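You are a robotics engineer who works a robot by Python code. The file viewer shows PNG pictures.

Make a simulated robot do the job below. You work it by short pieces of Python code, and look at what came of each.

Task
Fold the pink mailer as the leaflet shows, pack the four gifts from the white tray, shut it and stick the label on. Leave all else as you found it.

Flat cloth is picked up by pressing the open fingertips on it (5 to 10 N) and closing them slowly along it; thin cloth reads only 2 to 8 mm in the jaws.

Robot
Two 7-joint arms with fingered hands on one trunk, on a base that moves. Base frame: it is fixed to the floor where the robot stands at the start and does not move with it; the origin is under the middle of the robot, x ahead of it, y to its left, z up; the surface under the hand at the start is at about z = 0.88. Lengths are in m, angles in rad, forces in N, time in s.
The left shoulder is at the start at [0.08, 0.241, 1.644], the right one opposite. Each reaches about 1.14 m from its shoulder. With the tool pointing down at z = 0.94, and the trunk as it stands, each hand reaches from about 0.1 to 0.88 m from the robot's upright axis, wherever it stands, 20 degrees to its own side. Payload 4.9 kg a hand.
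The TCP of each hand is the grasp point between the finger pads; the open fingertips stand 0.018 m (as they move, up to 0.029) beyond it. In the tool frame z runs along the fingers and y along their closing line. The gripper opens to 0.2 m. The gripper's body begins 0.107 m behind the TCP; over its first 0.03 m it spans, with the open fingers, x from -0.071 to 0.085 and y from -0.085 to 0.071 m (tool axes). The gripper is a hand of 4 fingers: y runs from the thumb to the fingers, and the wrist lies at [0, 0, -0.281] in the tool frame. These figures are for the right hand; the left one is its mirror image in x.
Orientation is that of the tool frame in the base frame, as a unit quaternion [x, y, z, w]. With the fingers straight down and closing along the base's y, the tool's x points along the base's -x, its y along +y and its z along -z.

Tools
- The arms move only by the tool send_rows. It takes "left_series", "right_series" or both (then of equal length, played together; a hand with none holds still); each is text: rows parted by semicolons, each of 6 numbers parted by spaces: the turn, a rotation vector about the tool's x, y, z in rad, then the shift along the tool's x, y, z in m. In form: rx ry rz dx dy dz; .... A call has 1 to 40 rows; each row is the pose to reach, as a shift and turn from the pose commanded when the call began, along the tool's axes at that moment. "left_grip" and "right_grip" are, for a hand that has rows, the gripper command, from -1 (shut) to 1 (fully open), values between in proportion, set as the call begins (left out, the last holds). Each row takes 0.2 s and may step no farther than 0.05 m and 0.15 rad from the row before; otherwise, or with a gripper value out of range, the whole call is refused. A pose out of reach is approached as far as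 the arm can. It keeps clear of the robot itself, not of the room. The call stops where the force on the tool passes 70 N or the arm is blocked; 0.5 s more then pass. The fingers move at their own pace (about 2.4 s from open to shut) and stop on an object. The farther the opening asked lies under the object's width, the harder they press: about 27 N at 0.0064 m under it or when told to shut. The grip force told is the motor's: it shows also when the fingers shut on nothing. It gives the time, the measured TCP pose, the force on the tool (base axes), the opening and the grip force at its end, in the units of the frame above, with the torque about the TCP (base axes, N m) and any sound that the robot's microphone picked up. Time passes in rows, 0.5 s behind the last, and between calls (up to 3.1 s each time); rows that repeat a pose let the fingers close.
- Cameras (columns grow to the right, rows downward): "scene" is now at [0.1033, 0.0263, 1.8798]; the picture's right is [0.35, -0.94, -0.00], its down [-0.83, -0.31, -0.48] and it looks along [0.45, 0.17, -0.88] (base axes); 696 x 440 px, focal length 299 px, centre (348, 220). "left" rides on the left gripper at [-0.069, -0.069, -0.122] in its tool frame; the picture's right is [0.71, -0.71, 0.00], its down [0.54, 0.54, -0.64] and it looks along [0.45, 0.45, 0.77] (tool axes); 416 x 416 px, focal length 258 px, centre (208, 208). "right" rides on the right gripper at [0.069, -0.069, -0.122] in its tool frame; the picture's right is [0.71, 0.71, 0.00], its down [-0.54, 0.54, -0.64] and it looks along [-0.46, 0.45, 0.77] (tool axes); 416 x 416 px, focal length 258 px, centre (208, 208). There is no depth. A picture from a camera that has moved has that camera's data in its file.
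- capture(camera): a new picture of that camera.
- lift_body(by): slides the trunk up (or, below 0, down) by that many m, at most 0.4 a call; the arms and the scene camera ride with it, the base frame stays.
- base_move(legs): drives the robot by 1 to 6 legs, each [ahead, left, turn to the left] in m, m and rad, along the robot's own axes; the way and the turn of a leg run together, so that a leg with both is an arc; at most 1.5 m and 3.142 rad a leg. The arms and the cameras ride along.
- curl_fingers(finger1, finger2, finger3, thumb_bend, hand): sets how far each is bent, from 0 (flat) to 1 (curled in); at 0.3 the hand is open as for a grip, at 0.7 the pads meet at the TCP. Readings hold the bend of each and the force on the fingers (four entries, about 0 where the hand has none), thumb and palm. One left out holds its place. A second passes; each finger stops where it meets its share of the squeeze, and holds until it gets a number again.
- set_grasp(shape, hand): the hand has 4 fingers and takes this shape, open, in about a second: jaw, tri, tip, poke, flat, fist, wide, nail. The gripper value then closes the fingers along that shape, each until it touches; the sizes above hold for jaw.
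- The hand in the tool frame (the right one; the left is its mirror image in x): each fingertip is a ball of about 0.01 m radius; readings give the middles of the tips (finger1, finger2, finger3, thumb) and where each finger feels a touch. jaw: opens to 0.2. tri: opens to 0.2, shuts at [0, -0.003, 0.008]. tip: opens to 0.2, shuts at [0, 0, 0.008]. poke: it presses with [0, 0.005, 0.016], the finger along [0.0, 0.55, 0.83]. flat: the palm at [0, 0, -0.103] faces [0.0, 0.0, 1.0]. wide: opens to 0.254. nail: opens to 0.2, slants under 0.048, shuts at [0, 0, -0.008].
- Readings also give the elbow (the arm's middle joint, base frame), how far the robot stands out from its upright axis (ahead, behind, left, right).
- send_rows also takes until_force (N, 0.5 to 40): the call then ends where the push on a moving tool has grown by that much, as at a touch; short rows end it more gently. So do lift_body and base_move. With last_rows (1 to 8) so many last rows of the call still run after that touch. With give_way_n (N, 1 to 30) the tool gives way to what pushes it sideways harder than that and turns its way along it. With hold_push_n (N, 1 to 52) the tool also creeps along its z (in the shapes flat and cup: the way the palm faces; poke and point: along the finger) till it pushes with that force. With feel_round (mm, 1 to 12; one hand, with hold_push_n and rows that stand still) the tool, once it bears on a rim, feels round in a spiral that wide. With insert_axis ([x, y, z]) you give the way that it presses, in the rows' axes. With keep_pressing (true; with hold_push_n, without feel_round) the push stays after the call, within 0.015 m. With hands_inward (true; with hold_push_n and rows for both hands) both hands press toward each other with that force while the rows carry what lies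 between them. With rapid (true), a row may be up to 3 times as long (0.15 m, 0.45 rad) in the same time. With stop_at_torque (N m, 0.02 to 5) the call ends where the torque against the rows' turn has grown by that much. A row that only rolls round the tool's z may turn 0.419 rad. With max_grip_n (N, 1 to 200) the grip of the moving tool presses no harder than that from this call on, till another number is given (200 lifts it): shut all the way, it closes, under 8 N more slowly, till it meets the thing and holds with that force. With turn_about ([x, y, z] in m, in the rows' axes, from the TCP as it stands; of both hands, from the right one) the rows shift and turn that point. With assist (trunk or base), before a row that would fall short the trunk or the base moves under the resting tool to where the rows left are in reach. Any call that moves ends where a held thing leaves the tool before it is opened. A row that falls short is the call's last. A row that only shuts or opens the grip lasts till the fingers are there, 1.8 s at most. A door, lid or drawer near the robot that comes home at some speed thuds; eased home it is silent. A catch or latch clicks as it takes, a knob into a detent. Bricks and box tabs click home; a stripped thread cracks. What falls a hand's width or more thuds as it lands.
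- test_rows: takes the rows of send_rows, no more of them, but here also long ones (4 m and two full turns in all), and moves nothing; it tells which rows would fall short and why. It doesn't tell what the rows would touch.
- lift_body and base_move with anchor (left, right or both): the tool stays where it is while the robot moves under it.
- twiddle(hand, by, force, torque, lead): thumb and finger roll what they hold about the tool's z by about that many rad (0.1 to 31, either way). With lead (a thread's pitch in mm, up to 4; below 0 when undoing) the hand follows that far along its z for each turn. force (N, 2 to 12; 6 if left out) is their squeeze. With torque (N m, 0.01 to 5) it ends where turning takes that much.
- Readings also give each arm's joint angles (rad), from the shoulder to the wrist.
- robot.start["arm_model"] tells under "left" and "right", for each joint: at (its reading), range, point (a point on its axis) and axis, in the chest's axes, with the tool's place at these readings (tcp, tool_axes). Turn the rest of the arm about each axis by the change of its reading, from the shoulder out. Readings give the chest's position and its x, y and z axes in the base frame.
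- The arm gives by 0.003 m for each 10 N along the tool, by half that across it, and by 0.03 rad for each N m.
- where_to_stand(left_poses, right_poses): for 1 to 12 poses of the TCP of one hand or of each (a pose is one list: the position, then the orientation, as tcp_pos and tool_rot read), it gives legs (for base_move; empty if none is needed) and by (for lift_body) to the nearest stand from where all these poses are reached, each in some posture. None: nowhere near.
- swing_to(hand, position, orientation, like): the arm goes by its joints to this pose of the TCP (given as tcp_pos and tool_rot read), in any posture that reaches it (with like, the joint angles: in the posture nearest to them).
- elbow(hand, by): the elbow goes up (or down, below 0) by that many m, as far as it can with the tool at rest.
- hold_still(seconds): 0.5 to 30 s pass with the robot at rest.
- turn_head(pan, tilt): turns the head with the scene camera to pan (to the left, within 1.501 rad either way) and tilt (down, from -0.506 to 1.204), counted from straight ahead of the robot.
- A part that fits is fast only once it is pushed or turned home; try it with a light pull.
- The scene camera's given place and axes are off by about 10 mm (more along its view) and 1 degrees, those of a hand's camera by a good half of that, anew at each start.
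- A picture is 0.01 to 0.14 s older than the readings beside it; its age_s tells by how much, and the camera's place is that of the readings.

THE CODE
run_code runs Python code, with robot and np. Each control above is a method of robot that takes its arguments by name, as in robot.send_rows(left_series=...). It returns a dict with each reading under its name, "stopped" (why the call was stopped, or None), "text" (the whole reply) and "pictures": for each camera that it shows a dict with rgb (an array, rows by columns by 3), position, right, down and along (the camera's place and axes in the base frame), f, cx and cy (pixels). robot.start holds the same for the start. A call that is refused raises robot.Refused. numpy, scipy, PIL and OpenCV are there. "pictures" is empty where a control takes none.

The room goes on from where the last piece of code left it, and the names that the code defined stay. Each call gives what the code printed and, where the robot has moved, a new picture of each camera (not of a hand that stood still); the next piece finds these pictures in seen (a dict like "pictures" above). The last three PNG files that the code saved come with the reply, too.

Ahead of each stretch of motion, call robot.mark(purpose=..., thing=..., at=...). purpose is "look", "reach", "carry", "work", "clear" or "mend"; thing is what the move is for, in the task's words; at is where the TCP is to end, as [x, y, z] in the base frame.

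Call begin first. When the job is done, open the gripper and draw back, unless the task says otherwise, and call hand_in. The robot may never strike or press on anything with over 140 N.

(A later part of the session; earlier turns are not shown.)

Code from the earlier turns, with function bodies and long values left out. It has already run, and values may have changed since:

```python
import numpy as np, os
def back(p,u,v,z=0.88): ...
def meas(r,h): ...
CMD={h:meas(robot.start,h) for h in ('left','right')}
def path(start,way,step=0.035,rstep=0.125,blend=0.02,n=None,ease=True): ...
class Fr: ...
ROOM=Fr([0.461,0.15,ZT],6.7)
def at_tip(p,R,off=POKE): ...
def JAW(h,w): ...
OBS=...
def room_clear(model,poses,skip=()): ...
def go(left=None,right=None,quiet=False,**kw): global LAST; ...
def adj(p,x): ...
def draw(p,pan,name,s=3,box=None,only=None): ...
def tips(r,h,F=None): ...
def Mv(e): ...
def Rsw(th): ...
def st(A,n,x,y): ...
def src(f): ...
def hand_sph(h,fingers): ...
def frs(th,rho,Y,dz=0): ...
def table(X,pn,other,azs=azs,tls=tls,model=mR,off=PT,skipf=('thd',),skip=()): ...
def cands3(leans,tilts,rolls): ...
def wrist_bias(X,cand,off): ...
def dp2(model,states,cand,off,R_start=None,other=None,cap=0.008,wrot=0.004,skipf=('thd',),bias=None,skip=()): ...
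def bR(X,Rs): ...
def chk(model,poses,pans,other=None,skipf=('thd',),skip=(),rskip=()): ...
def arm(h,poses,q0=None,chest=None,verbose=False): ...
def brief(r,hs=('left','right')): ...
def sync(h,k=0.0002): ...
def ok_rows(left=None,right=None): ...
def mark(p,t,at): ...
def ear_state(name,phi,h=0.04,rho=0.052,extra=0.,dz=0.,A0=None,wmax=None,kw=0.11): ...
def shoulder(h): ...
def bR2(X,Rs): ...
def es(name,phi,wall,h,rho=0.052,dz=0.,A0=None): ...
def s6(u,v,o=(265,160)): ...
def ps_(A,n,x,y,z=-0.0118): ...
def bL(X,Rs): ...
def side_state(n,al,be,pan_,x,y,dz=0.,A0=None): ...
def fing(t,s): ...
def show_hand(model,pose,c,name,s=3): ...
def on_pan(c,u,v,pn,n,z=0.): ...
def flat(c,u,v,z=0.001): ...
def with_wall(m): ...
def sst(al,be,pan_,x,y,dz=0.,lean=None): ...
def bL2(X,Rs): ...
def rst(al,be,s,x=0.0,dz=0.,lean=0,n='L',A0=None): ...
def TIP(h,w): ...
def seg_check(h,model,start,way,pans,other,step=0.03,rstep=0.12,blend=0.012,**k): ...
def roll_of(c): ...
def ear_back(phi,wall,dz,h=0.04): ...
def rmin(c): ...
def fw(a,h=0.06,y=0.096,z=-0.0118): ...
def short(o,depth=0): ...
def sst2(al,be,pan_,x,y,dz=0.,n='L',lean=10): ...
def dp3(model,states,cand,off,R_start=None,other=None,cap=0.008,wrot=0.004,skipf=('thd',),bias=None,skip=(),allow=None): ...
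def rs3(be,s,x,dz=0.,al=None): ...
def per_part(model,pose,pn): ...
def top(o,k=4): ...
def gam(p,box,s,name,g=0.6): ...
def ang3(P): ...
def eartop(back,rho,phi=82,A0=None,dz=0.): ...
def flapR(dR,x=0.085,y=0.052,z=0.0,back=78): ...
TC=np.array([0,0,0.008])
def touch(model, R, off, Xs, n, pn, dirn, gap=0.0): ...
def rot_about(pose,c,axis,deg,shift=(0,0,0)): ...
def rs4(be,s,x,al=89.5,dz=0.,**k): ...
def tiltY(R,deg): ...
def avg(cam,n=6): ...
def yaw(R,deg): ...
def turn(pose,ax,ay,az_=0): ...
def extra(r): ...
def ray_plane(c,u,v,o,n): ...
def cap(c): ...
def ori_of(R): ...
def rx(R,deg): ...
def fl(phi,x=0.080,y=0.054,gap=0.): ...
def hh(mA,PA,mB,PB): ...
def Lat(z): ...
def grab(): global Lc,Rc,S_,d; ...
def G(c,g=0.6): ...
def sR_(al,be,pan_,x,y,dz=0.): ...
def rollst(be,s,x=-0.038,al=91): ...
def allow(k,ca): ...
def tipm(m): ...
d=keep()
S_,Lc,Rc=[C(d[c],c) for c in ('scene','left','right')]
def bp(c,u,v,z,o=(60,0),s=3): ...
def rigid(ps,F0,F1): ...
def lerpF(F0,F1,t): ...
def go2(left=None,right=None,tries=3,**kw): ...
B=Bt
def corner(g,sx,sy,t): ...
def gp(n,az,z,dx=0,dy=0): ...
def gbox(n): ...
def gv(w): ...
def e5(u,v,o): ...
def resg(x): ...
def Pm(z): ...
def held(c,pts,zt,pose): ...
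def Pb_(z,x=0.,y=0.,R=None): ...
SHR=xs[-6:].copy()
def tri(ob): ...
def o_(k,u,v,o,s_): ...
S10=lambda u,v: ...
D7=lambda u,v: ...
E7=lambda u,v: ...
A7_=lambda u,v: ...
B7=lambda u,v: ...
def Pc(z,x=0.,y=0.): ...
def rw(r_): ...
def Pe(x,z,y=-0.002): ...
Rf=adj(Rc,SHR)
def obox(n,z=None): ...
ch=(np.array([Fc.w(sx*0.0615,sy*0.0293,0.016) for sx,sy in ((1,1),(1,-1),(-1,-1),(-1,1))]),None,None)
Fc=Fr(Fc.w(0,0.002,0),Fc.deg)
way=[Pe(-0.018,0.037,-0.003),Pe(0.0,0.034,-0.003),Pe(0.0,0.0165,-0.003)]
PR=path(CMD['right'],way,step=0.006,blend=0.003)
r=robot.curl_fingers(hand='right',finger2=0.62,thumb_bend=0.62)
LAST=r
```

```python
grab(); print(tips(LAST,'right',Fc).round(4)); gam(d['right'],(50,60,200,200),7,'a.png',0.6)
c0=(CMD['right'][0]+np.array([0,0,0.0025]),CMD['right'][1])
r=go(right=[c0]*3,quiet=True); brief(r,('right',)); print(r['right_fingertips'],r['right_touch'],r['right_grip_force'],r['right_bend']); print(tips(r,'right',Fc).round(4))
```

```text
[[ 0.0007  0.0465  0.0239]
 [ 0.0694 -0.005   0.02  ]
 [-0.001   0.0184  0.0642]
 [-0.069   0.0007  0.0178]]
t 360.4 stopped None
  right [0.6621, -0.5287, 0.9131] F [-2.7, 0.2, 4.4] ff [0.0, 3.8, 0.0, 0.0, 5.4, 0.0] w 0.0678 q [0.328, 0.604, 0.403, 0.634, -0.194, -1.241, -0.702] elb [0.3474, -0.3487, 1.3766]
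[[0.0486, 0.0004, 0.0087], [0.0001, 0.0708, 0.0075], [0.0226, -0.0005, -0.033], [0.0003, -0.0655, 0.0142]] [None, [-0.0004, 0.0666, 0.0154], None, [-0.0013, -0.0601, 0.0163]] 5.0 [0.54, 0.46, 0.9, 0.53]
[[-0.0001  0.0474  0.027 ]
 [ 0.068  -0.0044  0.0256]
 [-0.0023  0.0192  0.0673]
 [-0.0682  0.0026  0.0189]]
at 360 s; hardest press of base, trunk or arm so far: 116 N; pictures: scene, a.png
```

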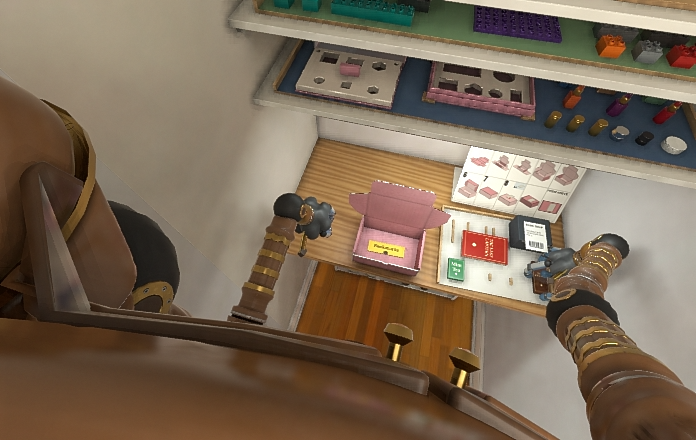

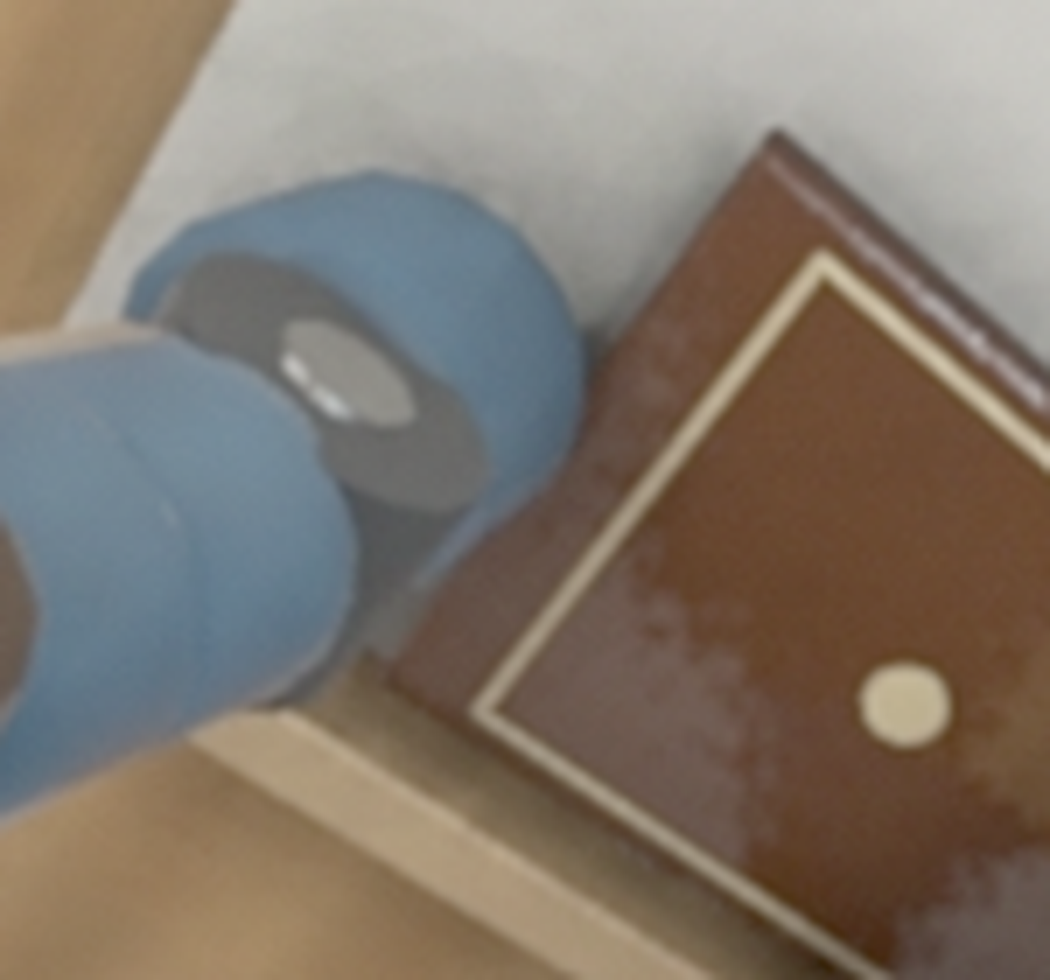

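```python
r=robot.curl_fingers(hand='right',finger2=0.438,thumb_bend=0.455); LAST=r; brief(r,('right',)); print(r['right_fingertips'],r['right_bend']); print(tips(r,'right',Fc).round(4))
sync('right')
RE2=Fc.o(-3.5,3,90)
pe=at_tip(Fc.w(0.0005,-0.0035,0.0165),RE2,TC)
print((pe[0]-CMD['right'][0]).round(4))
r=go2(right=path(CMD['right'],[pe],n=4,ease=False),max_grip_n=200); brief(r,('right',)); print(r['right_fingertips'],r['right_touch']); print(tips(r,'right',Fc).round(4))
```

```text
t 361.7 stopped None
  right [0.6626, -0.5305, 0.9114] F [-0.1, -0.9, 0.1] ff [0.1, 0.1, 0.1, 0.0, 0.1, 0.0] w 0.0797 q [0.33, 0.606, 0.401, 0.628, -0.195, -1.239, -0.7] elb [0.3458, -0.3461, 1.3777]
[[0.0486, 0.0004, 0.0087], [0.0001, 0.0761, 0.0081], [0.0226, -0.0005, -0.033], [-0.0004, -0.0807, 0.0096]] [0.54, 0.44, 0.9, 0.44]
[[ 0.0001  0.0455  0.0255]
 [ 0.0734 -0.0065  0.0231]
 [-0.002   0.0173  0.0656]
 [-0.0832  0.0006  0.022 ]]
[ 0.0031 -0.0002 -0.0069]
t 363.0 stopped None
  right [0.6666, -0.5316, 0.907] F [-4.2, -0.9, 9.1] ff [0.0, 6.9, 0.0, 0.0, 4.6, 0.0] w 0.0765 q [0.349, 0.641, 0.398, 0.55, -0.209, -1.201, -0.681] elb [0.3515, -0.3574, 1.3902]
[[0.0486, 0.0004, 0.0087], [0.0001, 0.0761, 0.0081], [0.0226, -0.0005, -0.033], [-0.0001, -0.0778, 0.01]] [None, [-0.0048, 0.0775, 0.0184], None, [-0.0057, -0.0824, 0.0189]]
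[[ 0.0047  0.0438  0.0209]
 [ 0.0772 -0.0094  0.0187]
 [ 0.0021  0.0157  0.0612]
 [-0.0764  0.0002  0.0173]]
at 363 s; hardest press of base, trunk or arm so far: 116 N; pictures: scene, right
```

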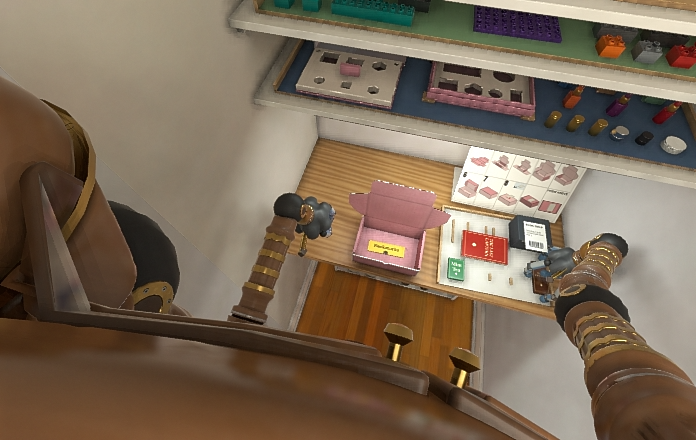

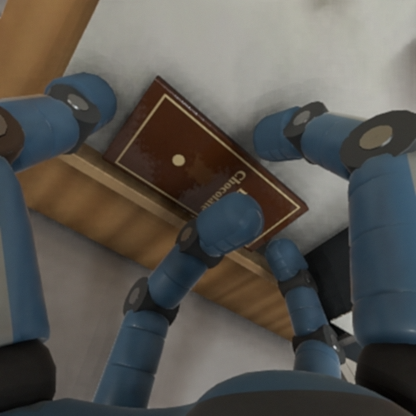

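```python
c0=(CMD['right'][0]+Fc.R@np.array([-0.0015,0,0.0008]),CMD['right'][1])
r=go2(right=[c0]); brief(r,('right',)); print(tips(r,'right',Fc).round(4))
r=robot.curl_fingers(hand='right',finger2=0.57); LAST=r; brief(r,('right',)); print(r['right_fingertips'],r['right_touch'],r['right_grip_force'],r['right_bend']); print(tips(r,'right',Fc).round(4))
```

```text
t 363.5 stopped None
  right [0.6658, -0.5311, 0.9074] F [-3.9, -0.3, 9.2] ff [0.0, 6.2, 0.0, 0.0, 4.5, 0.0] w 0.0756 q [0.346, 0.634, 0.398, 0.565, -0.208, -1.208, -0.682] elb [0.352, -0.3547, 1.3845]
[[ 0.0038  0.0444  0.0213]
 [ 0.0783 -0.0084  0.0185]
 [ 0.0014  0.0163  0.0616]
 [-0.0759 -0.0003  0.0174]]
t 364.8 stopped None
  right [0.6668, -0.5301, 0.9075] F [3.1, 0.1, 5.6] ff [0.1, 5.9, 0.0, 0.0, 2.9, 0.0] w 0.076 q [0.342, 0.634, 0.396, 0.571, -0.208, -1.208, -0.681] elb [0.3542, -0.3558, 1.3845]
[[0.0486, 0.0004, 0.0087], [-0.0006, 0.0649, 0.0096], [0.0226, -0.0005, -0.033], [0.0005, -0.0777, 0.0117]] [None, [-0.0047, 0.0626, 0.0171], None, [-0.0028, -0.0756, 0.0163]] 4.4 [0.54, 0.48, 0.9, 0.46]
[[ 0.0049  0.0452  0.0212]
 [ 0.0664 -0.0076  0.0178]
 [ 0.0024  0.0173  0.0616]
 [-0.0759  0.002   0.016 ]]
at 365 s; hardest press of base, trunk or arm so far: 116 N; pictures: scene
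```

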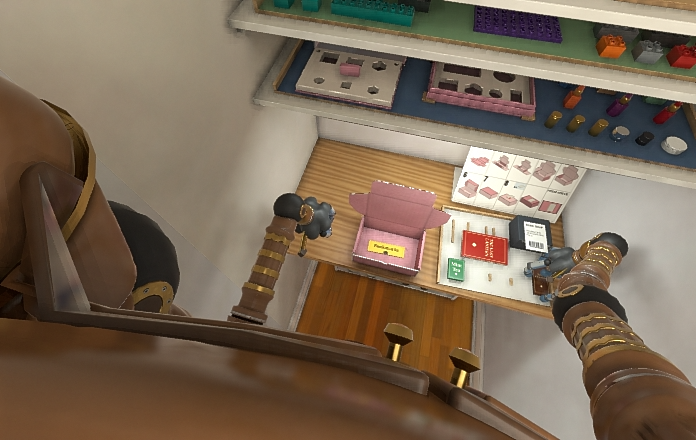

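```python
c0=CMD['right']
rows=[c0,c0]+[(c0[0]+np.array([0,0,z]),c0[1]) for z in (0.001,0.002,0.003,0.005,0.008,0.012,0.015)]
mark('carry','dark chocolate',B.w(0,0,0.025))
r=go(right=rows,quiet=True); brief(r,('right',)); print(r['right_fingertips'],r['right_touch'],r['right_grip_force'],r['right_bend']); print(tips(r,'right',Fc).round(4))
```

```text
t 365.4 stopped stopped in row 1 (right hand): the held thing left the tool; the commanded pose is now the measured one
  right [0.6691, -0.5305, 0.9097] F [-2.4, 1.0, 5.5] ff [0.1, 3.0, 0.0, 0.1, 7.1, 0.0] w 0.0769 q [0.339, 0.627, 0.4, 0.586, -0.201, -1.211, -0.686] elb [0.352, -0.3558, 1.3856]
[[0.0486, 0.0004, 0.0087], [0.0001, 0.0614, 0.0085], [0.0226, -0.0005, -0.033], [0.0008, -0.0783, 0.009]] [None, [-0.0007, 0.0538, 0.0127], None, [0.0001, -0.0707, 0.0117]] 5.3 [0.54, 0.5, 0.9, 0.44]
[[ 0.0073  0.0445  0.0235]
 [ 0.0652 -0.0076  0.0216]
 [ 0.0044  0.0165  0.0638]
 [-0.0742  0.0016  0.0202]]
at 365 s; hardest press of base, trunk or arm so far: 116 N; pictures: scene
```

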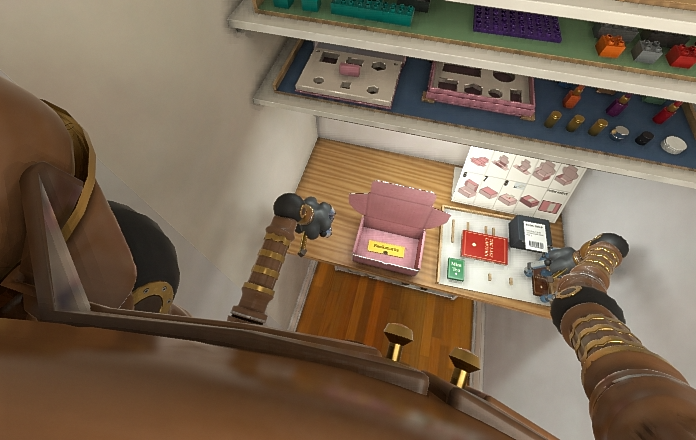

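```python
def tch(r,F):
    p,R=meas(r,'right'); return [None if t is None else F.b(p+R@np.array(t)).round(4).tolist() for t in r['right_touch']]
print(tch(LAST,Fc))
sync('right'); c0=CMD['right']; print((c0[0]-meas(LAST,'right')[0]).round(4))
c0=meas(LAST,'right')
rows=[(c0[0]+Fc.R@np.array([-0.4*z,0.2*z,z]),c0[1]) for z in (0.001,0.002,0.004,0.006)]
CMD['right']=c0
r=go(right=rows,quiet=True); brief(r,('right',)); print(r['right_fingertips'],r['right_grip_force'],r['right_bend']); print(tips(r,'right',Fc).round(4),tch(r,Fc))
```

```text
[None, [0.0576, -0.0077, 0.0173], None, [-0.0666, 0.0006, 0.0175]]
[ 0.0005 -0.0002 -0.0011]
t 366.7 stopped None
  right [0.6654, -0.5295, 0.9162] F [1.1, -0.1, 3.9] ff [0.0, 3.5, 0.0, 0.0, 3.9, 0.0] w 0.0752 q [0.323, 0.6, 0.401, 0.651, -0.192, -1.25, -0.688] elb [0.3447, -0.349, 1.3778]
[[0.0486, 0.0004, 0.0087], [-0.0005, 0.0476, 0.0082], [0.0226, -0.0005, -0.033], [0.0, -0.0755, 0.0108]] 3.8 [0.54, 0.55, 0.9, 0.47]
[[ 0.0037  0.046   0.03  ]
 [ 0.0479 -0.0058  0.0282]
 [ 0.001   0.018   0.0703]
 [-0.0749  0.0023  0.0251]] [None, [0.0478, -0.0103, 0.0175], None, [-0.0745, 0.0026, 0.0173]]
at 367 s; hardest press of base, trunk or arm so far: 116 N; pictures: scene, right
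```

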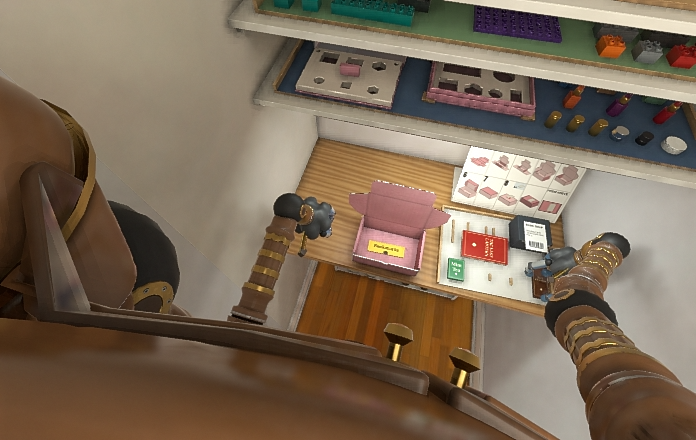

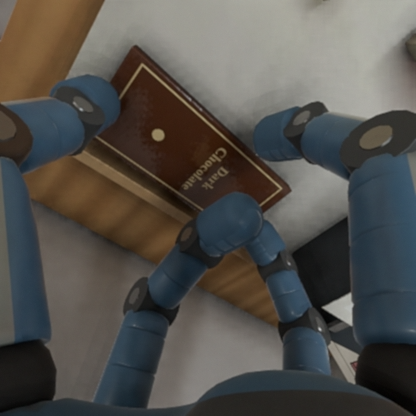

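```python
grab(); Rf=adj(Rc,SHR)
gam(d['right'],(70,30,310,250),5,'a.png',0.6)
print([Fc.b(back(Rf,u,v,0.8975)).round(4) for u,v in ((135.5,46.5),(290.5,190))])
```

```text
[array([-0.0719,  0.0343,  0.0175]), array([0.0494, 0.0317, 0.0175])]
at 367 s; hardest press of base, trunk or arm so far: 116 N; pictures: a.png
```

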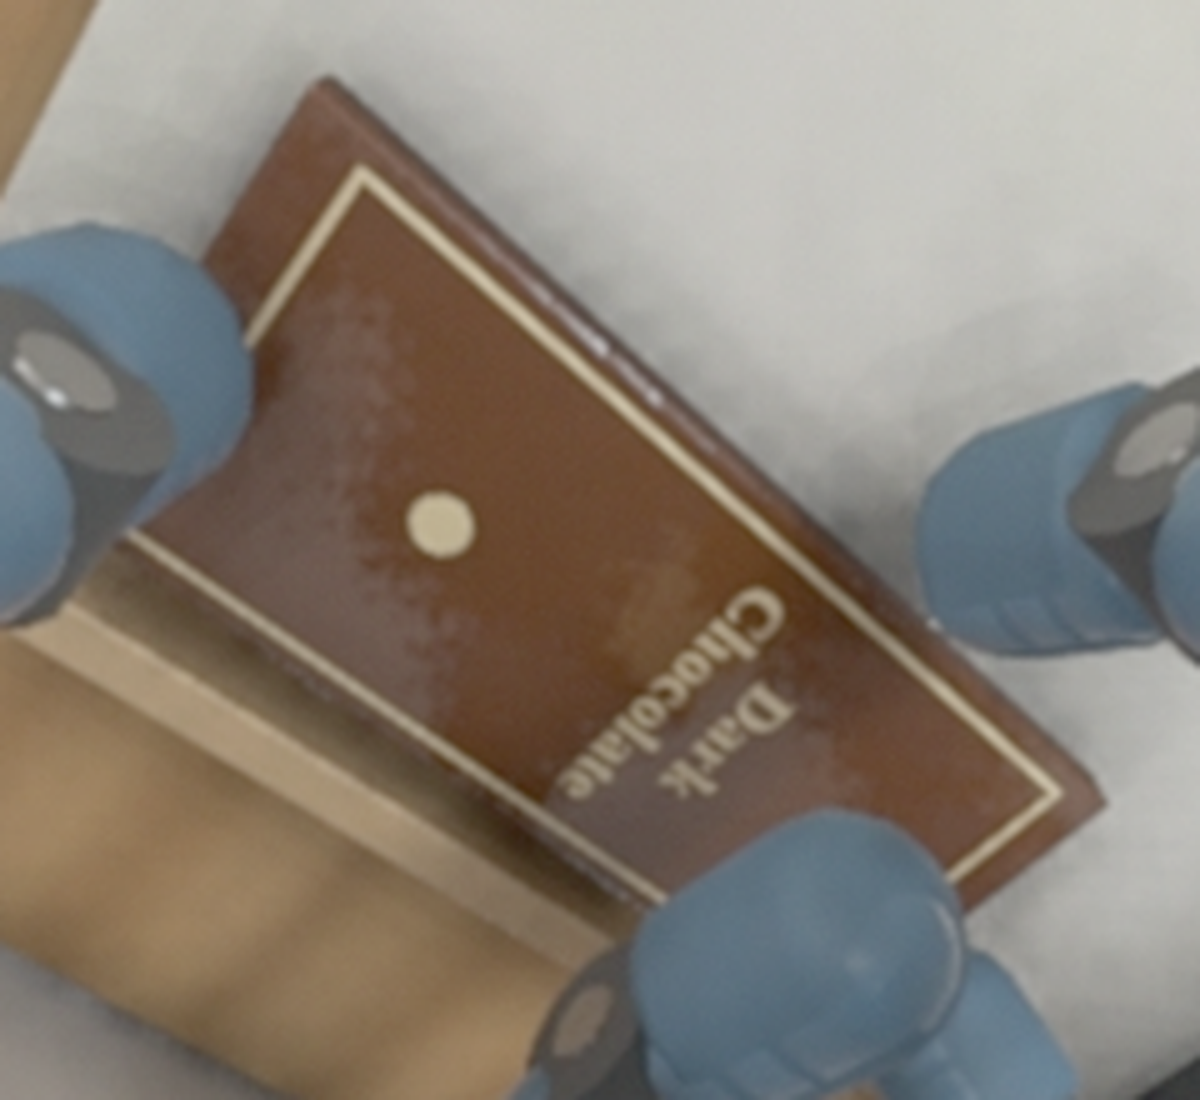

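```python
Fc=Fr(Fc.w(-0.011,0.0037,0),Fc.deg-1.2)
mark('mend','dark chocolate (slide it clear of the tray rim)',Fc.w(0.006,0,0.026))
r=robot.curl_fingers(hand='right',finger2=0.46,thumb_bend=0.455); LAST=r; print(r['right_fingertips'],r['right_bend'])
ft=np.array(r['right_fingertips']); rth=-ft[3,1]; print(rth)
RE3=Fc.o(-1,2,90); xc=-(0.0615+0.0105+0.002)+rth; print(xc)
sync('right')
p1=at_tip(Fc.w(xc,-0.001,0.0275),RE3,TC); p2=at_tip(Fc.w(xc,-0.001,0.018),RE3,TC)
r=go2(right=[p1,p1]+path(p1,[p2],n=3,ease=False)); brief(r,('right',)); print(r['right_fingertips'],tch(r,Fc)); print(tips(r,'right',Fc).round(4))
```

```text
[[0.0486, 0.0004, 0.0087], [0.0001, 0.0705, 0.008], [0.0226, -0.0005, -0.033], [-0.0004, -0.067, 0.0073]] [0.54, 0.46, 0.9, 0.46]
0.067
-0.006999999999999992
t 369.5 stopped None
  right [0.6488, -0.5272, 0.913] F [-1.0, 0.4, 12.3] ff [0.0, 12.2, 0.0, 0.1, 0.0, 0.0] w 0.0726 q [0.297, 0.52, 0.405, 0.778, -0.164, -1.269, -0.717] elb [0.3194, -0.3298, 1.3538]
[[0.0486, 0.0004, 0.0087], [0.001, 0.0675, 0.0077], [0.0226, -0.0005, -0.033], [-0.0004, -0.0734, 0.0075]] [None, [0.064, -0.0031, 0.0179], None, None]
[[-0.003   0.047   0.0259]
 [ 0.063  -0.002   0.027 ]
 [-0.0055  0.0197  0.0667]
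 [-0.0778 -0.0004  0.0237]]
at 370 s; hardest press of base, trunk or arm so far: 116 N; pictures: scene, right
```

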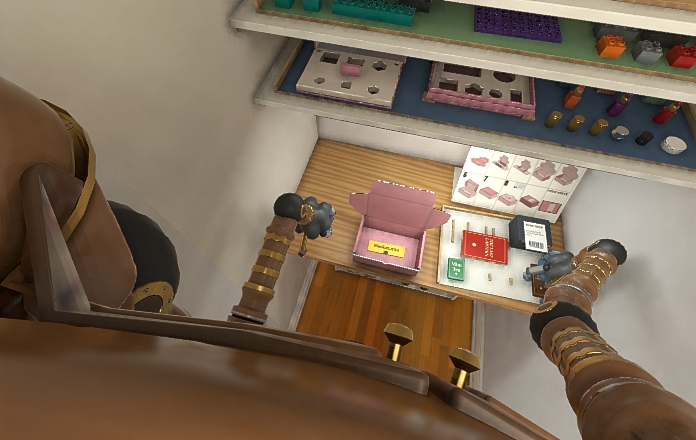

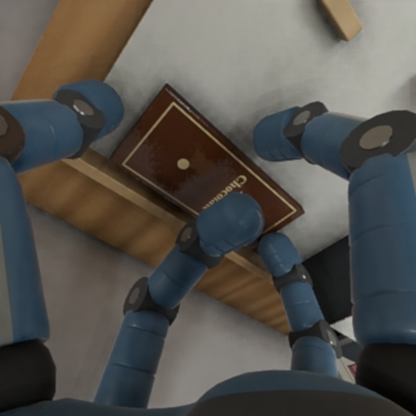

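```python
grab(); Rf=adj(Rc,SHR)
print([Fc.b(back(Rf,u,v,0.8975)).round(4) for u,v in ((166.5,85),(304.5,212))])
p1=at_tip(Fc.w(0.0,-0.001,0.0295),RE3,TC)
r=go2(right=path(CMD['right'],[p1],n=2))
r=robot.curl_fingers(hand='right',finger2=0.432,thumb_bend=0.432); LAST=r; print(r['right_fingertips'],r['right_bend']); print(tips(r,'right',Fc).round(4))
```

```text
[array([-0.0591,  0.0293,  0.0175]), array([0.0615, 0.0298, 0.0175])]
[[0.0486, 0.0004, 0.0087], [-0.0003, 0.0764, 0.0084], [0.0226, -0.0005, -0.033], [-0.0005, -0.077, 0.0079]] [0.54, 0.43, 0.9, 0.43]
[[ 0.0022  0.048   0.0293]
 [ 0.0774 -0.0022  0.0275]
 [ 0.001   0.0205  0.07  ]
 [-0.076   0.0002  0.0286]]
at 371 s; hardest press of base, trunk or arm so far: 116 N; pictures: scene, right
```

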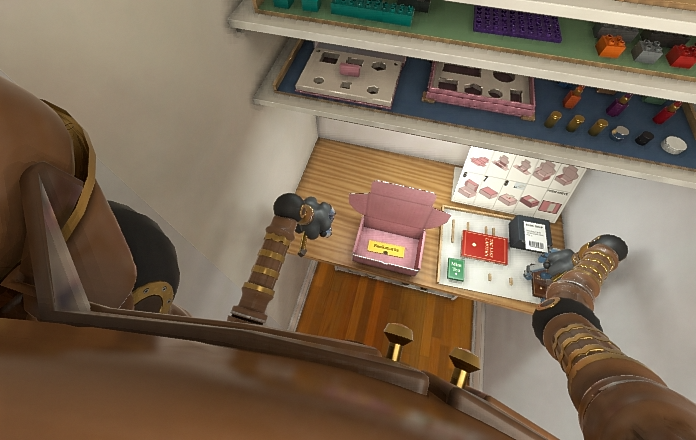

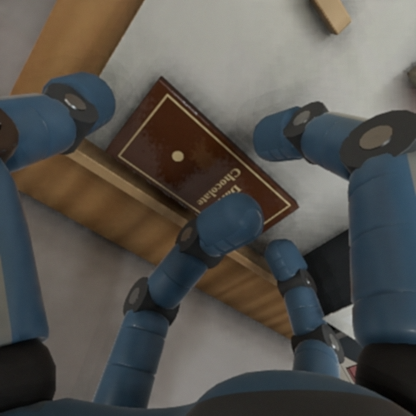

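```python
p2=at_tip(Fc.w(-0.0005,-0.001,0.0178),RE3,TC)
r=go2(right=path(CMD['right'],[p2],n=3,ease=False)); brief(r,('right',)); print(tch(r,Fc)); print(tips(r,'right',Fc).round(4))
assert tips(r,'right',Fc)[[1,3],2].max()<0.0205
r=robot.curl_fingers(hand='right',finger2=0.56); LAST=r; brief(r,('right',)); print(r['right_fingertips'],tch(r,Fc)); print(tips(r,'right',Fc).round(4))
```

```text
t 372.5 stopped None
  right [0.6545, -0.526, 0.9069] F [-0.1, -0.1, 2.7] ff [0.0, 2.6, 0.0, 0.1, 0.1, 0.0] w 0.0767 q [0.309, 0.553, 0.394, 0.709, -0.185, -1.251, -0.702] elb [0.3336, -0.3385, 1.3654]
[None, [0.0801, -0.0084, 0.0082], None, None]
[[ 0.0025  0.0474  0.0198]
 [ 0.0776 -0.0028  0.0187]
 [ 0.0009  0.0201  0.0606]
 [-0.0758 -0.0002  0.0187]]
t 373.4 stopped None
  right [0.6559, -0.5264, 0.908] F [2.1, -0.1, 2.7] ff [0.0, 3.5, 0.0, 0.1, 0.0, 0.1] w 0.0767 q [0.309, 0.553, 0.394, 0.712, -0.182, -1.248, -0.703] elb [0.3302, -0.3374, 1.3664]
[[0.0486, 0.0004, 0.0087], [0.0001, 0.0688, 0.0086], [0.0226, -0.0005, -0.033], [-0.0005, -0.077, 0.0079]] [None, [0.0721, -0.0078, 0.0095], None, None]
[[ 0.0039  0.0469  0.0209]
 [ 0.0714 -0.0029  0.0201]
 [ 0.002   0.0195  0.0617]
 [-0.0744 -0.0008  0.0193]]
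at 373 s; hardest press of base, trunk or arm so far: 116 N; pictures: scene, right
```

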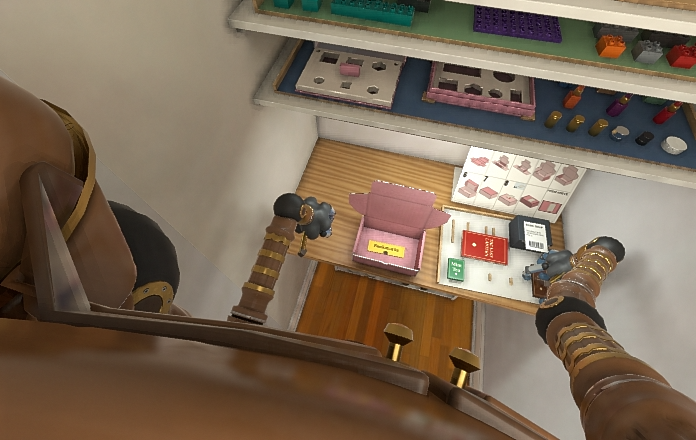

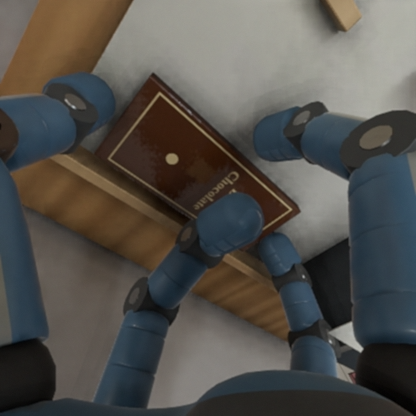

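```python
r=robot.hold_still(seconds=1.0); LAST=r; brief(r,('right',)); print(r['right_fingertips'],tch(r,Fc),r['right_bend'],r['right_grip_force']); print(tips(r,'right',Fc).round(4))
```

```text
t 374.4 stopped None
  right [0.6558, -0.5264, 0.908] F [2.1, 0.2, 3.4] ff [0.0, 3.3, 0.0, 0.0, 0.1, 0.0] w 0.0767 q [0.309, 0.553, 0.394, 0.712, -0.182, -1.25, -0.703] elb [0.3302, -0.3374, 1.3664]
[[0.0486, 0.0004, 0.0087], [0.0001, 0.0688, 0.0086], [0.0226, -0.0005, -0.033], [-0.0005, -0.077, 0.0079]] [None, [0.0717, -0.0076, 0.0096], None, None] [0.54, 0.46, 0.9, 0.43] 1.9
[[ 0.0038  0.0469  0.0209]
 [ 0.0713 -0.0029  0.0201]
 [ 0.0019  0.0195  0.0617]
 [-0.0745 -0.0008  0.0193]]
at 374 s; hardest press of base, trunk or arm so far: 116 N; pictures: scene
```

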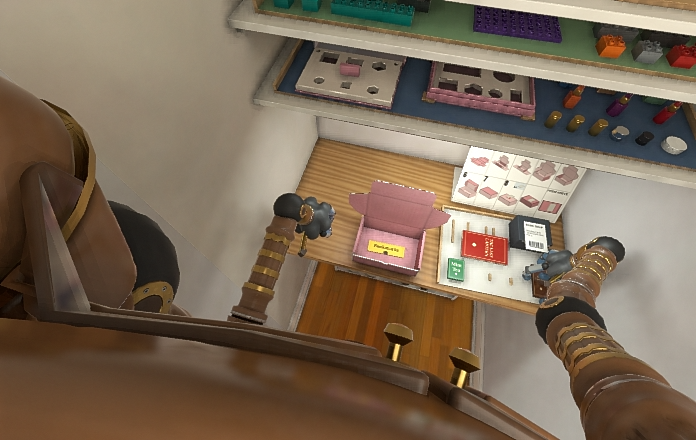

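```python
r=robot.curl_fingers(hand='right',finger2=0.52,thumb_bend=0.54); LAST=r; brief(r,('right',)); print(r['right_fingertips'],tch(r,Fc),r['right_bend'],r['right_grip_force']); print(tips(r,'right',Fc).round(4))
```

```text
t 375.4 stopped None
  right [0.6537, -0.5274, 0.9077] F [-2.8, -0.5, 6.6] ff [0.0, 14.8, 0.1, 0.0, 16.4, 0.0] w 0.0638 q [0.309, 0.55, 0.396, 0.717, -0.182, -1.251, -0.703] elb [0.3272, -0.3348, 1.3644]
[[0.0486, 0.0004, 0.0087], [0.0, 0.0765, 0.0082], [0.0226, -0.0005, -0.033], [0.0004, -0.0608, 0.0098]] [None, [0.0695, -0.0043, 0.0166], None, [-0.0549, -0.0018, 0.0179]] [0.54, 0.43, 0.9, 0.5] 15.5
[[ 0.0016  0.0462  0.0206]
 [ 0.0767 -0.0039  0.0203]
 [-0.0003  0.0188  0.0614]
 [-0.0605 -0.0007  0.0173]]
at 375 s; hardest press of base, trunk or arm so far: 116 N; pictures: scene, right
```

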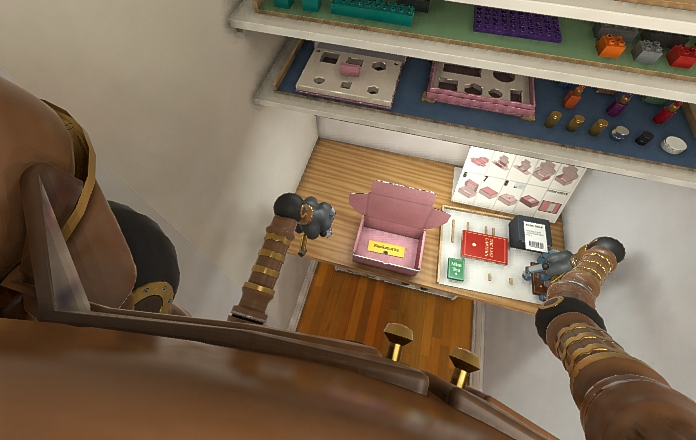

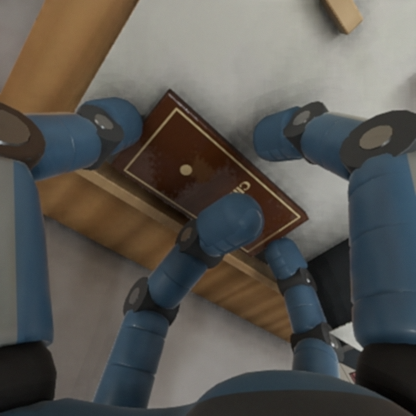

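```python
grab(); c0=CMD['right']; print(ROOM.b(meas(LAST,'right')[0]).round(4),(c0[0]-meas(LAST,'right')[0]).round(4))
way=[(c0[0]+ROOM.R@np.array([-0.034,0.001,-0.0005]),c0[1]),(c0[0]+ROOM.R@np.array([-0.036,0.034,-0.001]),c0[1])]
PR=path(c0,way,step=0.008,blend=0.004)
mE=hand_sph('right',[rw(0.0486),rw(0.0765),rw(0.01),rw(0.061)]); keepi=[i for i,n in enumerate(mE[1]) if not n.startswith('f3')]; mE=(mE[0][keepi],[mE[1][i] for i in keepi])
print(len(PR),room_clear(mE,PR[3:]))
mark('work','dark chocolate (slide it clear of the tray rim)',PR[-1][0])
r=go(right=PR,quiet=True); brief(r,('right',)); print(r['right_fingertips'],tch(r,ROOM),r['right_grip_force']); print(tips(r,'right',ROOM).round(4))
```

```text
[ 0.1124 -0.6953  0.0277] [-0.0008  0.0013 -0.0019]
10 {'table': (0.006, 'f2d', 6), 'rwall': (0.024, 'kn', 0), 'disp': (0.037, 'f2p', 0), 'label': (0.005, 'f2p', 0), 'trayrimR': (0.013, 'f2d', 0), 'trayrimR2': (0.017, 'thd', 0)}
t 377.8 stopped None
  right [0.6149, -0.4996, 0.9097] F [0.0, -3.6, 6.1] ff [0.1, 15.5, 0.0, 0.0, 14.0, 0.0] w 0.0621 q [0.225, 0.382, 0.401, 0.986, -0.115, -1.346, -0.679] elb [0.2723, -0.3038, 1.325]
[[0.0486, 0.0004, 0.0087], [-0.0057, 0.0769, 0.0091], [0.0226, -0.0005, -0.033], [0.0001, -0.0591, 0.0076]] [None, [0.1496, -0.6695, 0.0177], None, [0.0239, -0.6624, 0.018]] 15.1
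[[ 0.0782 -0.6143  0.0224]
 [ 0.154  -0.6695  0.0218]
 [ 0.0763 -0.6415  0.0633]
 [ 0.0181 -0.6621  0.0211]]
at 378 s; hardest press of base, trunk or arm so far: 116 N; pictures: scene, right
```

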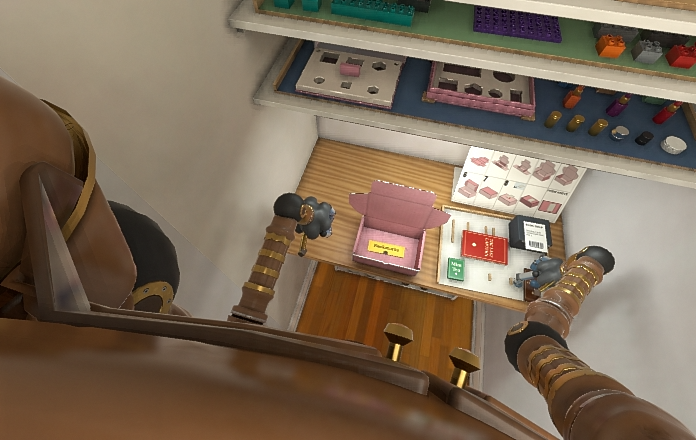

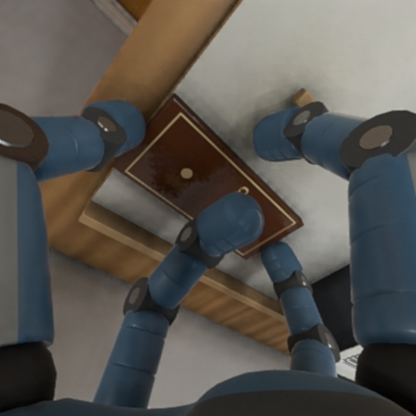

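```python
grab(); c0=CMD['right']
PR=path(c0,[(c0[0]+ROOM.R@np.array([0.0,0.008,0]),c0[1])],n=2)
r=go(right=PR,quiet=True); brief(r,('right',)); print(tch(r,ROOM))
assert not r['stopped']
mark('mend','dark chocolate',ROOM.w(0.087,-0.658,0.026))
r=robot.curl_fingers(hand='right',finger2=0.41,thumb_bend=0.44); LAST=r; print(r['right_fingertips'],r['right_finger forces'],r['stopped'])
sync('right'); c0=CMD['right']
Fc=Fr(ROOM.w(0.087,-0.658,0),Fc.deg); Rc_=Fc.o(-45,0,0)
p1=(c0[0]+np.array([0,0,0.016]),c0[1]); p2=at_tip(Fc.w(0,0,0.040),Rc_,TC)
r=go2(right=path(c0,[p1],n=2)); 
PR=path(p1,[p2]); print(len(PR),room_clear(JAW('right',0.14),PR),arm('right',PR))
r=go2(right=PR,right_grip=gv(0.108)); brief(r,('right',)); print(r['right_fingertips'])
```

```text
t 378.5 stopped None
  right [0.6144, -0.4918, 0.9085] F [0.6, -4.1, 6.2] ff [0.1, 15.3, 0.1, 0.0, 13.7, 0.0] w 0.0621 q [0.209, 0.37, 0.398, 1.004, -0.11, -1.353, -0.663] elb [0.2693, -0.2996, 1.3234]
[None, [0.1497, -0.661, 0.0165], None, [0.0249, -0.6546, 0.0175]]
[[0.0486, 0.0004, 0.0087], [-0.0038, 0.0808, 0.0097], [0.0226, -0.0005, -0.033], [-0.0006, -0.0768, 0.0093]] [0.1, 5.0, 0.0, 0.1, 0.0, 0.1] None
8 {'table': (0.021, 'f3d', 0), 'rwall': (0.033, 'f3p', 0), 'label': (0.017, 'f2m', 0), 'trayrimR2': (-0.002, 'f3d', 0), 'book': (0.014, 'f1d', 5), 'trayrimR': (0.007, 'f2d', 7)} {'margin': (0.61, 6, 0), 'err': np.float64(0.0), 'wall': np.float64(0.069), 'furn': np.float64(0.149), 'q': array([ 0.12,  0.4 ,  0.51,  1.02, -0.2 , -1.38,  0.09])}
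t 382.6 stopped None
  right [0.6248, -0.4941, 0.9265] F [-0.3, -0.3, -0.7] ff [0.0, 0.1, 0.0, 0.0, 0.0, 0.0] w 0.1072 q [0.133, 0.4, 0.497, 1.023, -0.199, -1.391, 0.093] elb [0.2821, -0.2871, 1.3289]
[[0.0628, -0.0002, 0.0075], [0.0009, 0.0637, 0.0077], [-0.0633, 0.0, 0.0077], [-0.0002, -0.0642, 0.0078]]
at 383 s; hardest press of base, trunk or arm so far: 116 N; pictures: scene, right
```

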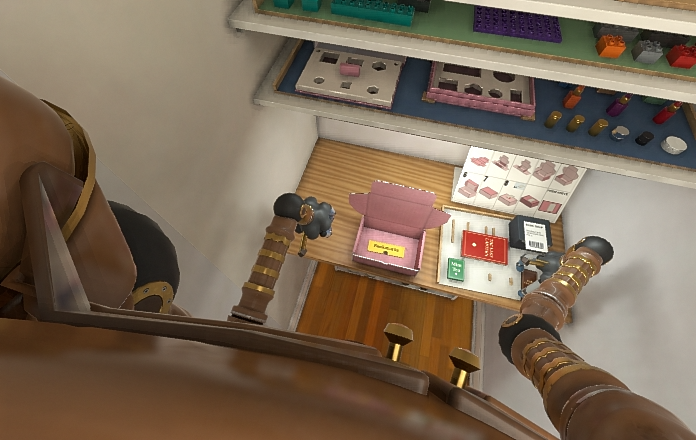

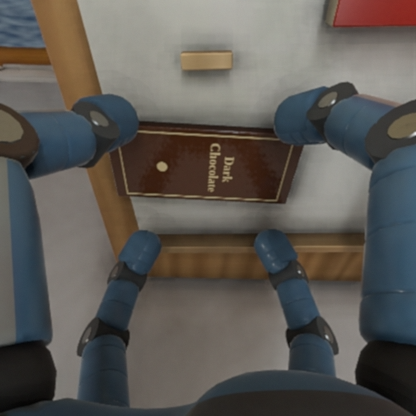

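```python
grab(); Rf=adj(Rc,SHR)
gam(d['right'],(80,100,330,260),5,'a.png',0.6)
Q=np.array([ROOM.b(back(Rf,u,v,0.8975)) for u,v in ((119.5,194.5),(285,203.5),(150,126),(270,132))]); print(Q.round(4))
print('rim',[ROOM.b(back(Rf,u,v,0.88+z)).round(4) for u,v,z in ((170,233.5,0.0085),(340,233,0.0085),(170,247,0.024),(340,246,0.024))])
print(tips(LAST,'right',ROOM).round(4))
```

```text
[[ 0.0235 -0.6773  0.0175]
 [ 0.1454 -0.6818  0.0175]
 [ 0.0524 -0.625   0.0175]
 [ 0.1249 -0.6269  0.0175]]
rim [array([ 0.0556, -0.7257,  0.0085]), array([ 0.2026, -0.7197,  0.0085]), array([ 0.0576, -0.7258,  0.024 ]), array([ 0.1966, -0.7192,  0.024 ])]
[[ 0.1308 -0.6134  0.0383]
 [ 0.134  -0.7023  0.0382]
 [ 0.0436 -0.7044  0.0395]
 [ 0.041  -0.6145  0.0393]]
at 383 s; hardest press of base, trunk or arm so far: 116 N; pictures: a.png
```

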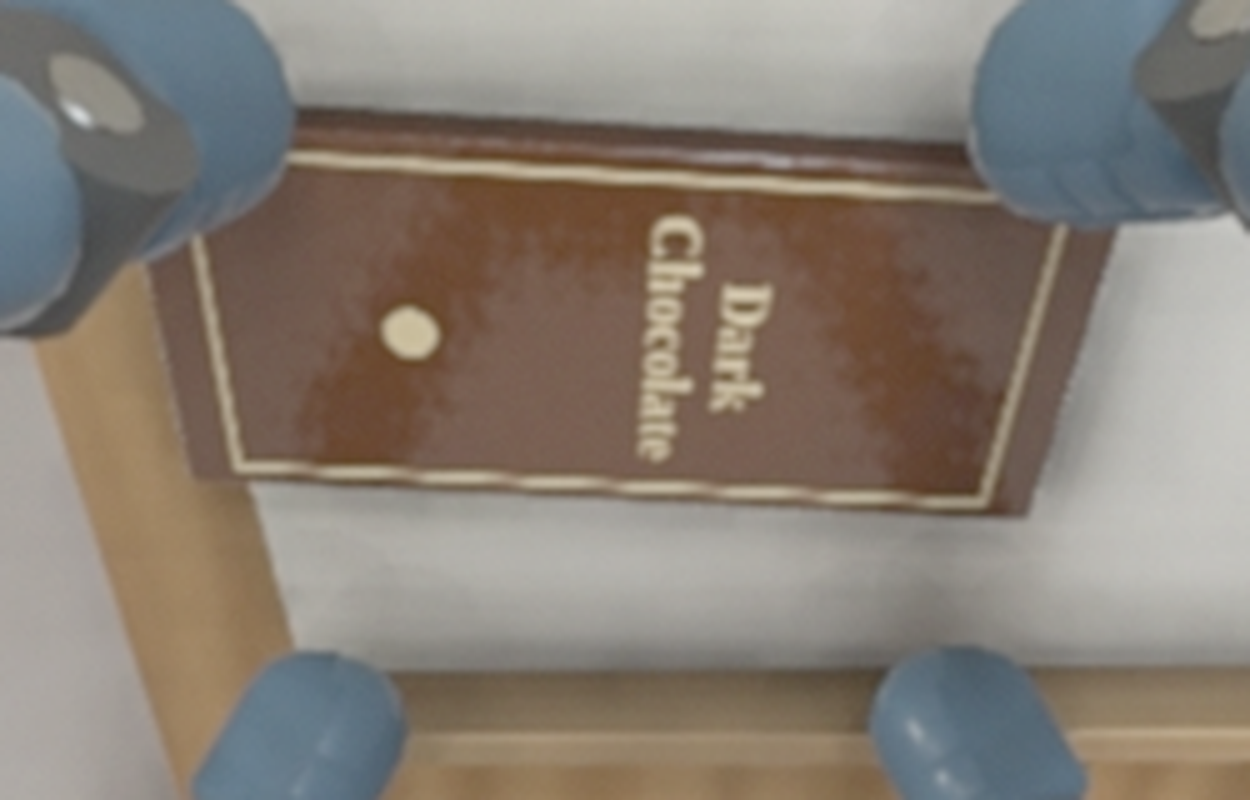

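```python
Fc=Fr(ROOM.w(0.0853,-0.6528,0),ROOM.deg-1.9); Rc_=Fc.o(-45,0.5,0)
PR=path(CMD['right'],[Pc(0.030,0.003,0),Pc(0.0145,0.003,0)],step=0.006,blend=0.002,ease=False)
r=go(right=PR,quiet=True,right_grip=gv(0.102)); brief(r,('right',)); print(tips(r,'right',Fc).round(4))
assert not r['stopped'] and tips(r,'right',Fc)[:,2].max()<0.0205
r=go(right=[CMD['right']]*4,quiet=True,right_grip=-1,max_grip_n=22); brief(r,('right',)); print(r['right_grip_force'],tips(r,'right',Fc).round(4),tch(r,Fc))
```

```text
t 384.1 stopped None
  right [0.6264, -0.4873, 0.907] F [-1.9, 1.2, 13.0] ff [5.3, 2.8, 4.8, 0.0, 0.0, 0.1] w 0.1029 q [0.134, 0.414, 0.503, 0.951, -0.202, -1.318, 0.145] elb [0.2874, -0.2899, 1.3264]
[[ 0.0455  0.0445  0.0196]
 [ 0.0475 -0.0413  0.0192]
 [-0.0382 -0.0428  0.0198]
 [-0.0383  0.044   0.0188]]
t 386.0 stopped None
  right [0.6274, -0.4856, 0.9067] F [-1.3, 2.8, 13.2] ff [11.7, 11.9, 11.7, 0.0, 12.7, 0.0] w 0.0777 q [0.133, 0.412, 0.503, 0.953, -0.202, -1.319, 0.147] elb [0.2859, -0.2902, 1.3323]
19.4 [[ 0.0352  0.0383  0.0214]
 [ 0.0321 -0.0281  0.0219]
 [-0.024  -0.034   0.0222]
 [-0.0246  0.0321  0.0199]] [[0.0357, 0.0331, 0.0158], [0.0328, -0.0232, 0.0161], [-0.026, -0.0291, 0.0162], [-0.0238, 0.0264, 0.018]]
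at 386 s; hardest press of base, trunk or arm so far: 116 N; pictures: scene, right
```

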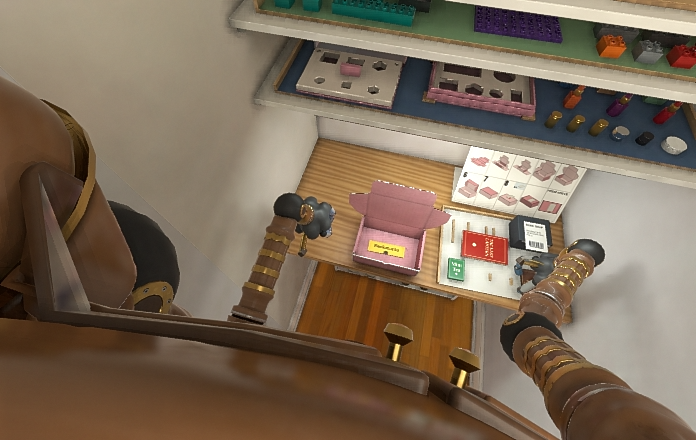

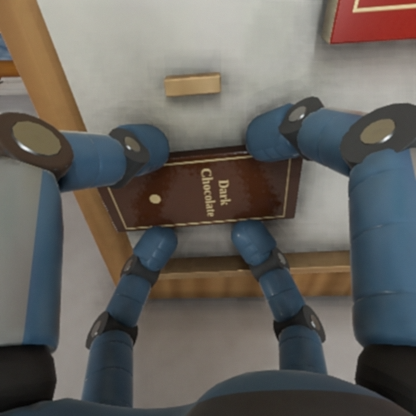

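```python
grab()
r=go(right=[CMD['right']]*4,quiet=True,max_grip_n=5); brief(r,('right',)); print(r['right_grip_force'],r['right_fingertips'],tips(r,'right',Fc).round(4),tch(r,Fc))
```

```text
t 387.2 stopped None
  right [0.6282, -0.488, 0.9074] F [0.4, 0.6, 13.4] ff [4.8, 4.5, 4.0, 0.0, 4.7, 0.0] w 0.0811 q [0.134, 0.414, 0.501, 0.953, -0.206, -1.323, 0.145] elb [0.288, -0.2908, 1.3297]
5.4 [[0.0526, -0.0003, 0.0065], [-0.0001, 0.0434, 0.0061], [-0.054, 0.0003, 0.0063], [0.0, -0.0425, 0.0067]] [[ 0.0429  0.0376  0.0205]
 [ 0.0372 -0.0307  0.0213]
 [-0.0313 -0.0389  0.0215]
 [-0.024   0.0296  0.0207]] [[0.0433, 0.0314, 0.0176], [0.0368, -0.0248, 0.017], [-0.031, -0.0321, 0.0171], [-0.0243, 0.0241, 0.0165]]
at 387 s; hardest press of base, trunk or arm so far: 116 N; pictures: scene, right
```

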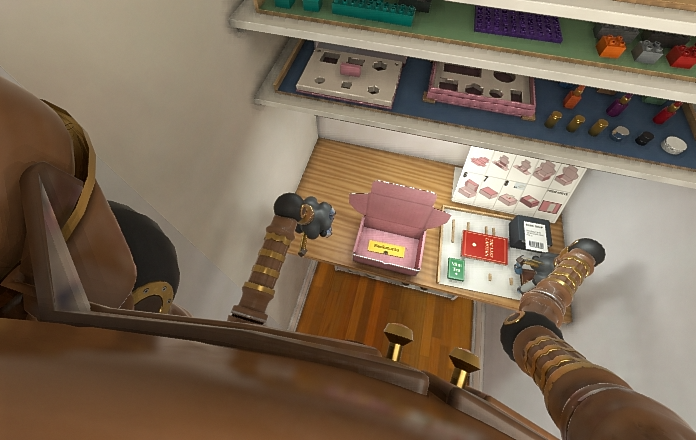

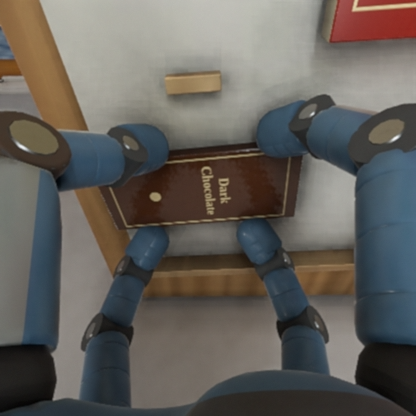

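```python
c0=CMD['right']
rows=[(c0[0]+np.array([0,0,z]),c0[1]) for z in (0.003,0.006,0.010,0.016)]
mark('carry','dark chocolate',B.w(0,0,0.025))
r=go(right=rows,quiet=True); brief(r,('right',)); print(r['right_grip_force'],r['right_fingertips'],tips(r,'right',Fc).round(4),tch(r,Fc))
```

```text
t 388.7 stopped stopped in row 4 (right hand): the held thing left the tool; the commanded pose is now the measured one
  right [0.6244, -0.4861, 0.9171] F [0.7, -0.3, -0.5] ff [0.8, 0.8, 0.0, 0.0, 0.0, 0.0] w 0.0758 q [0.124, 0.398, 0.501, 1.002, -0.197, -1.36, 0.148] elb [0.2872, -0.2878, 1.3264]
4.7 [[0.0501, 0.0, 0.0066], [-0.0006, 0.042, 0.0067], [-0.049, 0.0, 0.0074], [0.0, -0.041, 0.0062]] [[ 0.0379  0.0377  0.0301]
 [ 0.0321 -0.0279  0.0303]
 [-0.0318 -0.0328  0.0301]
 [-0.0265  0.0309  0.031 ]] [[0.0404, 0.0331, 0.0187], [0.035, -0.0225, 0.0199], None, None]
at 389 s; hardest press of base, trunk or arm so far: 116 N; pictures: scene, right
```

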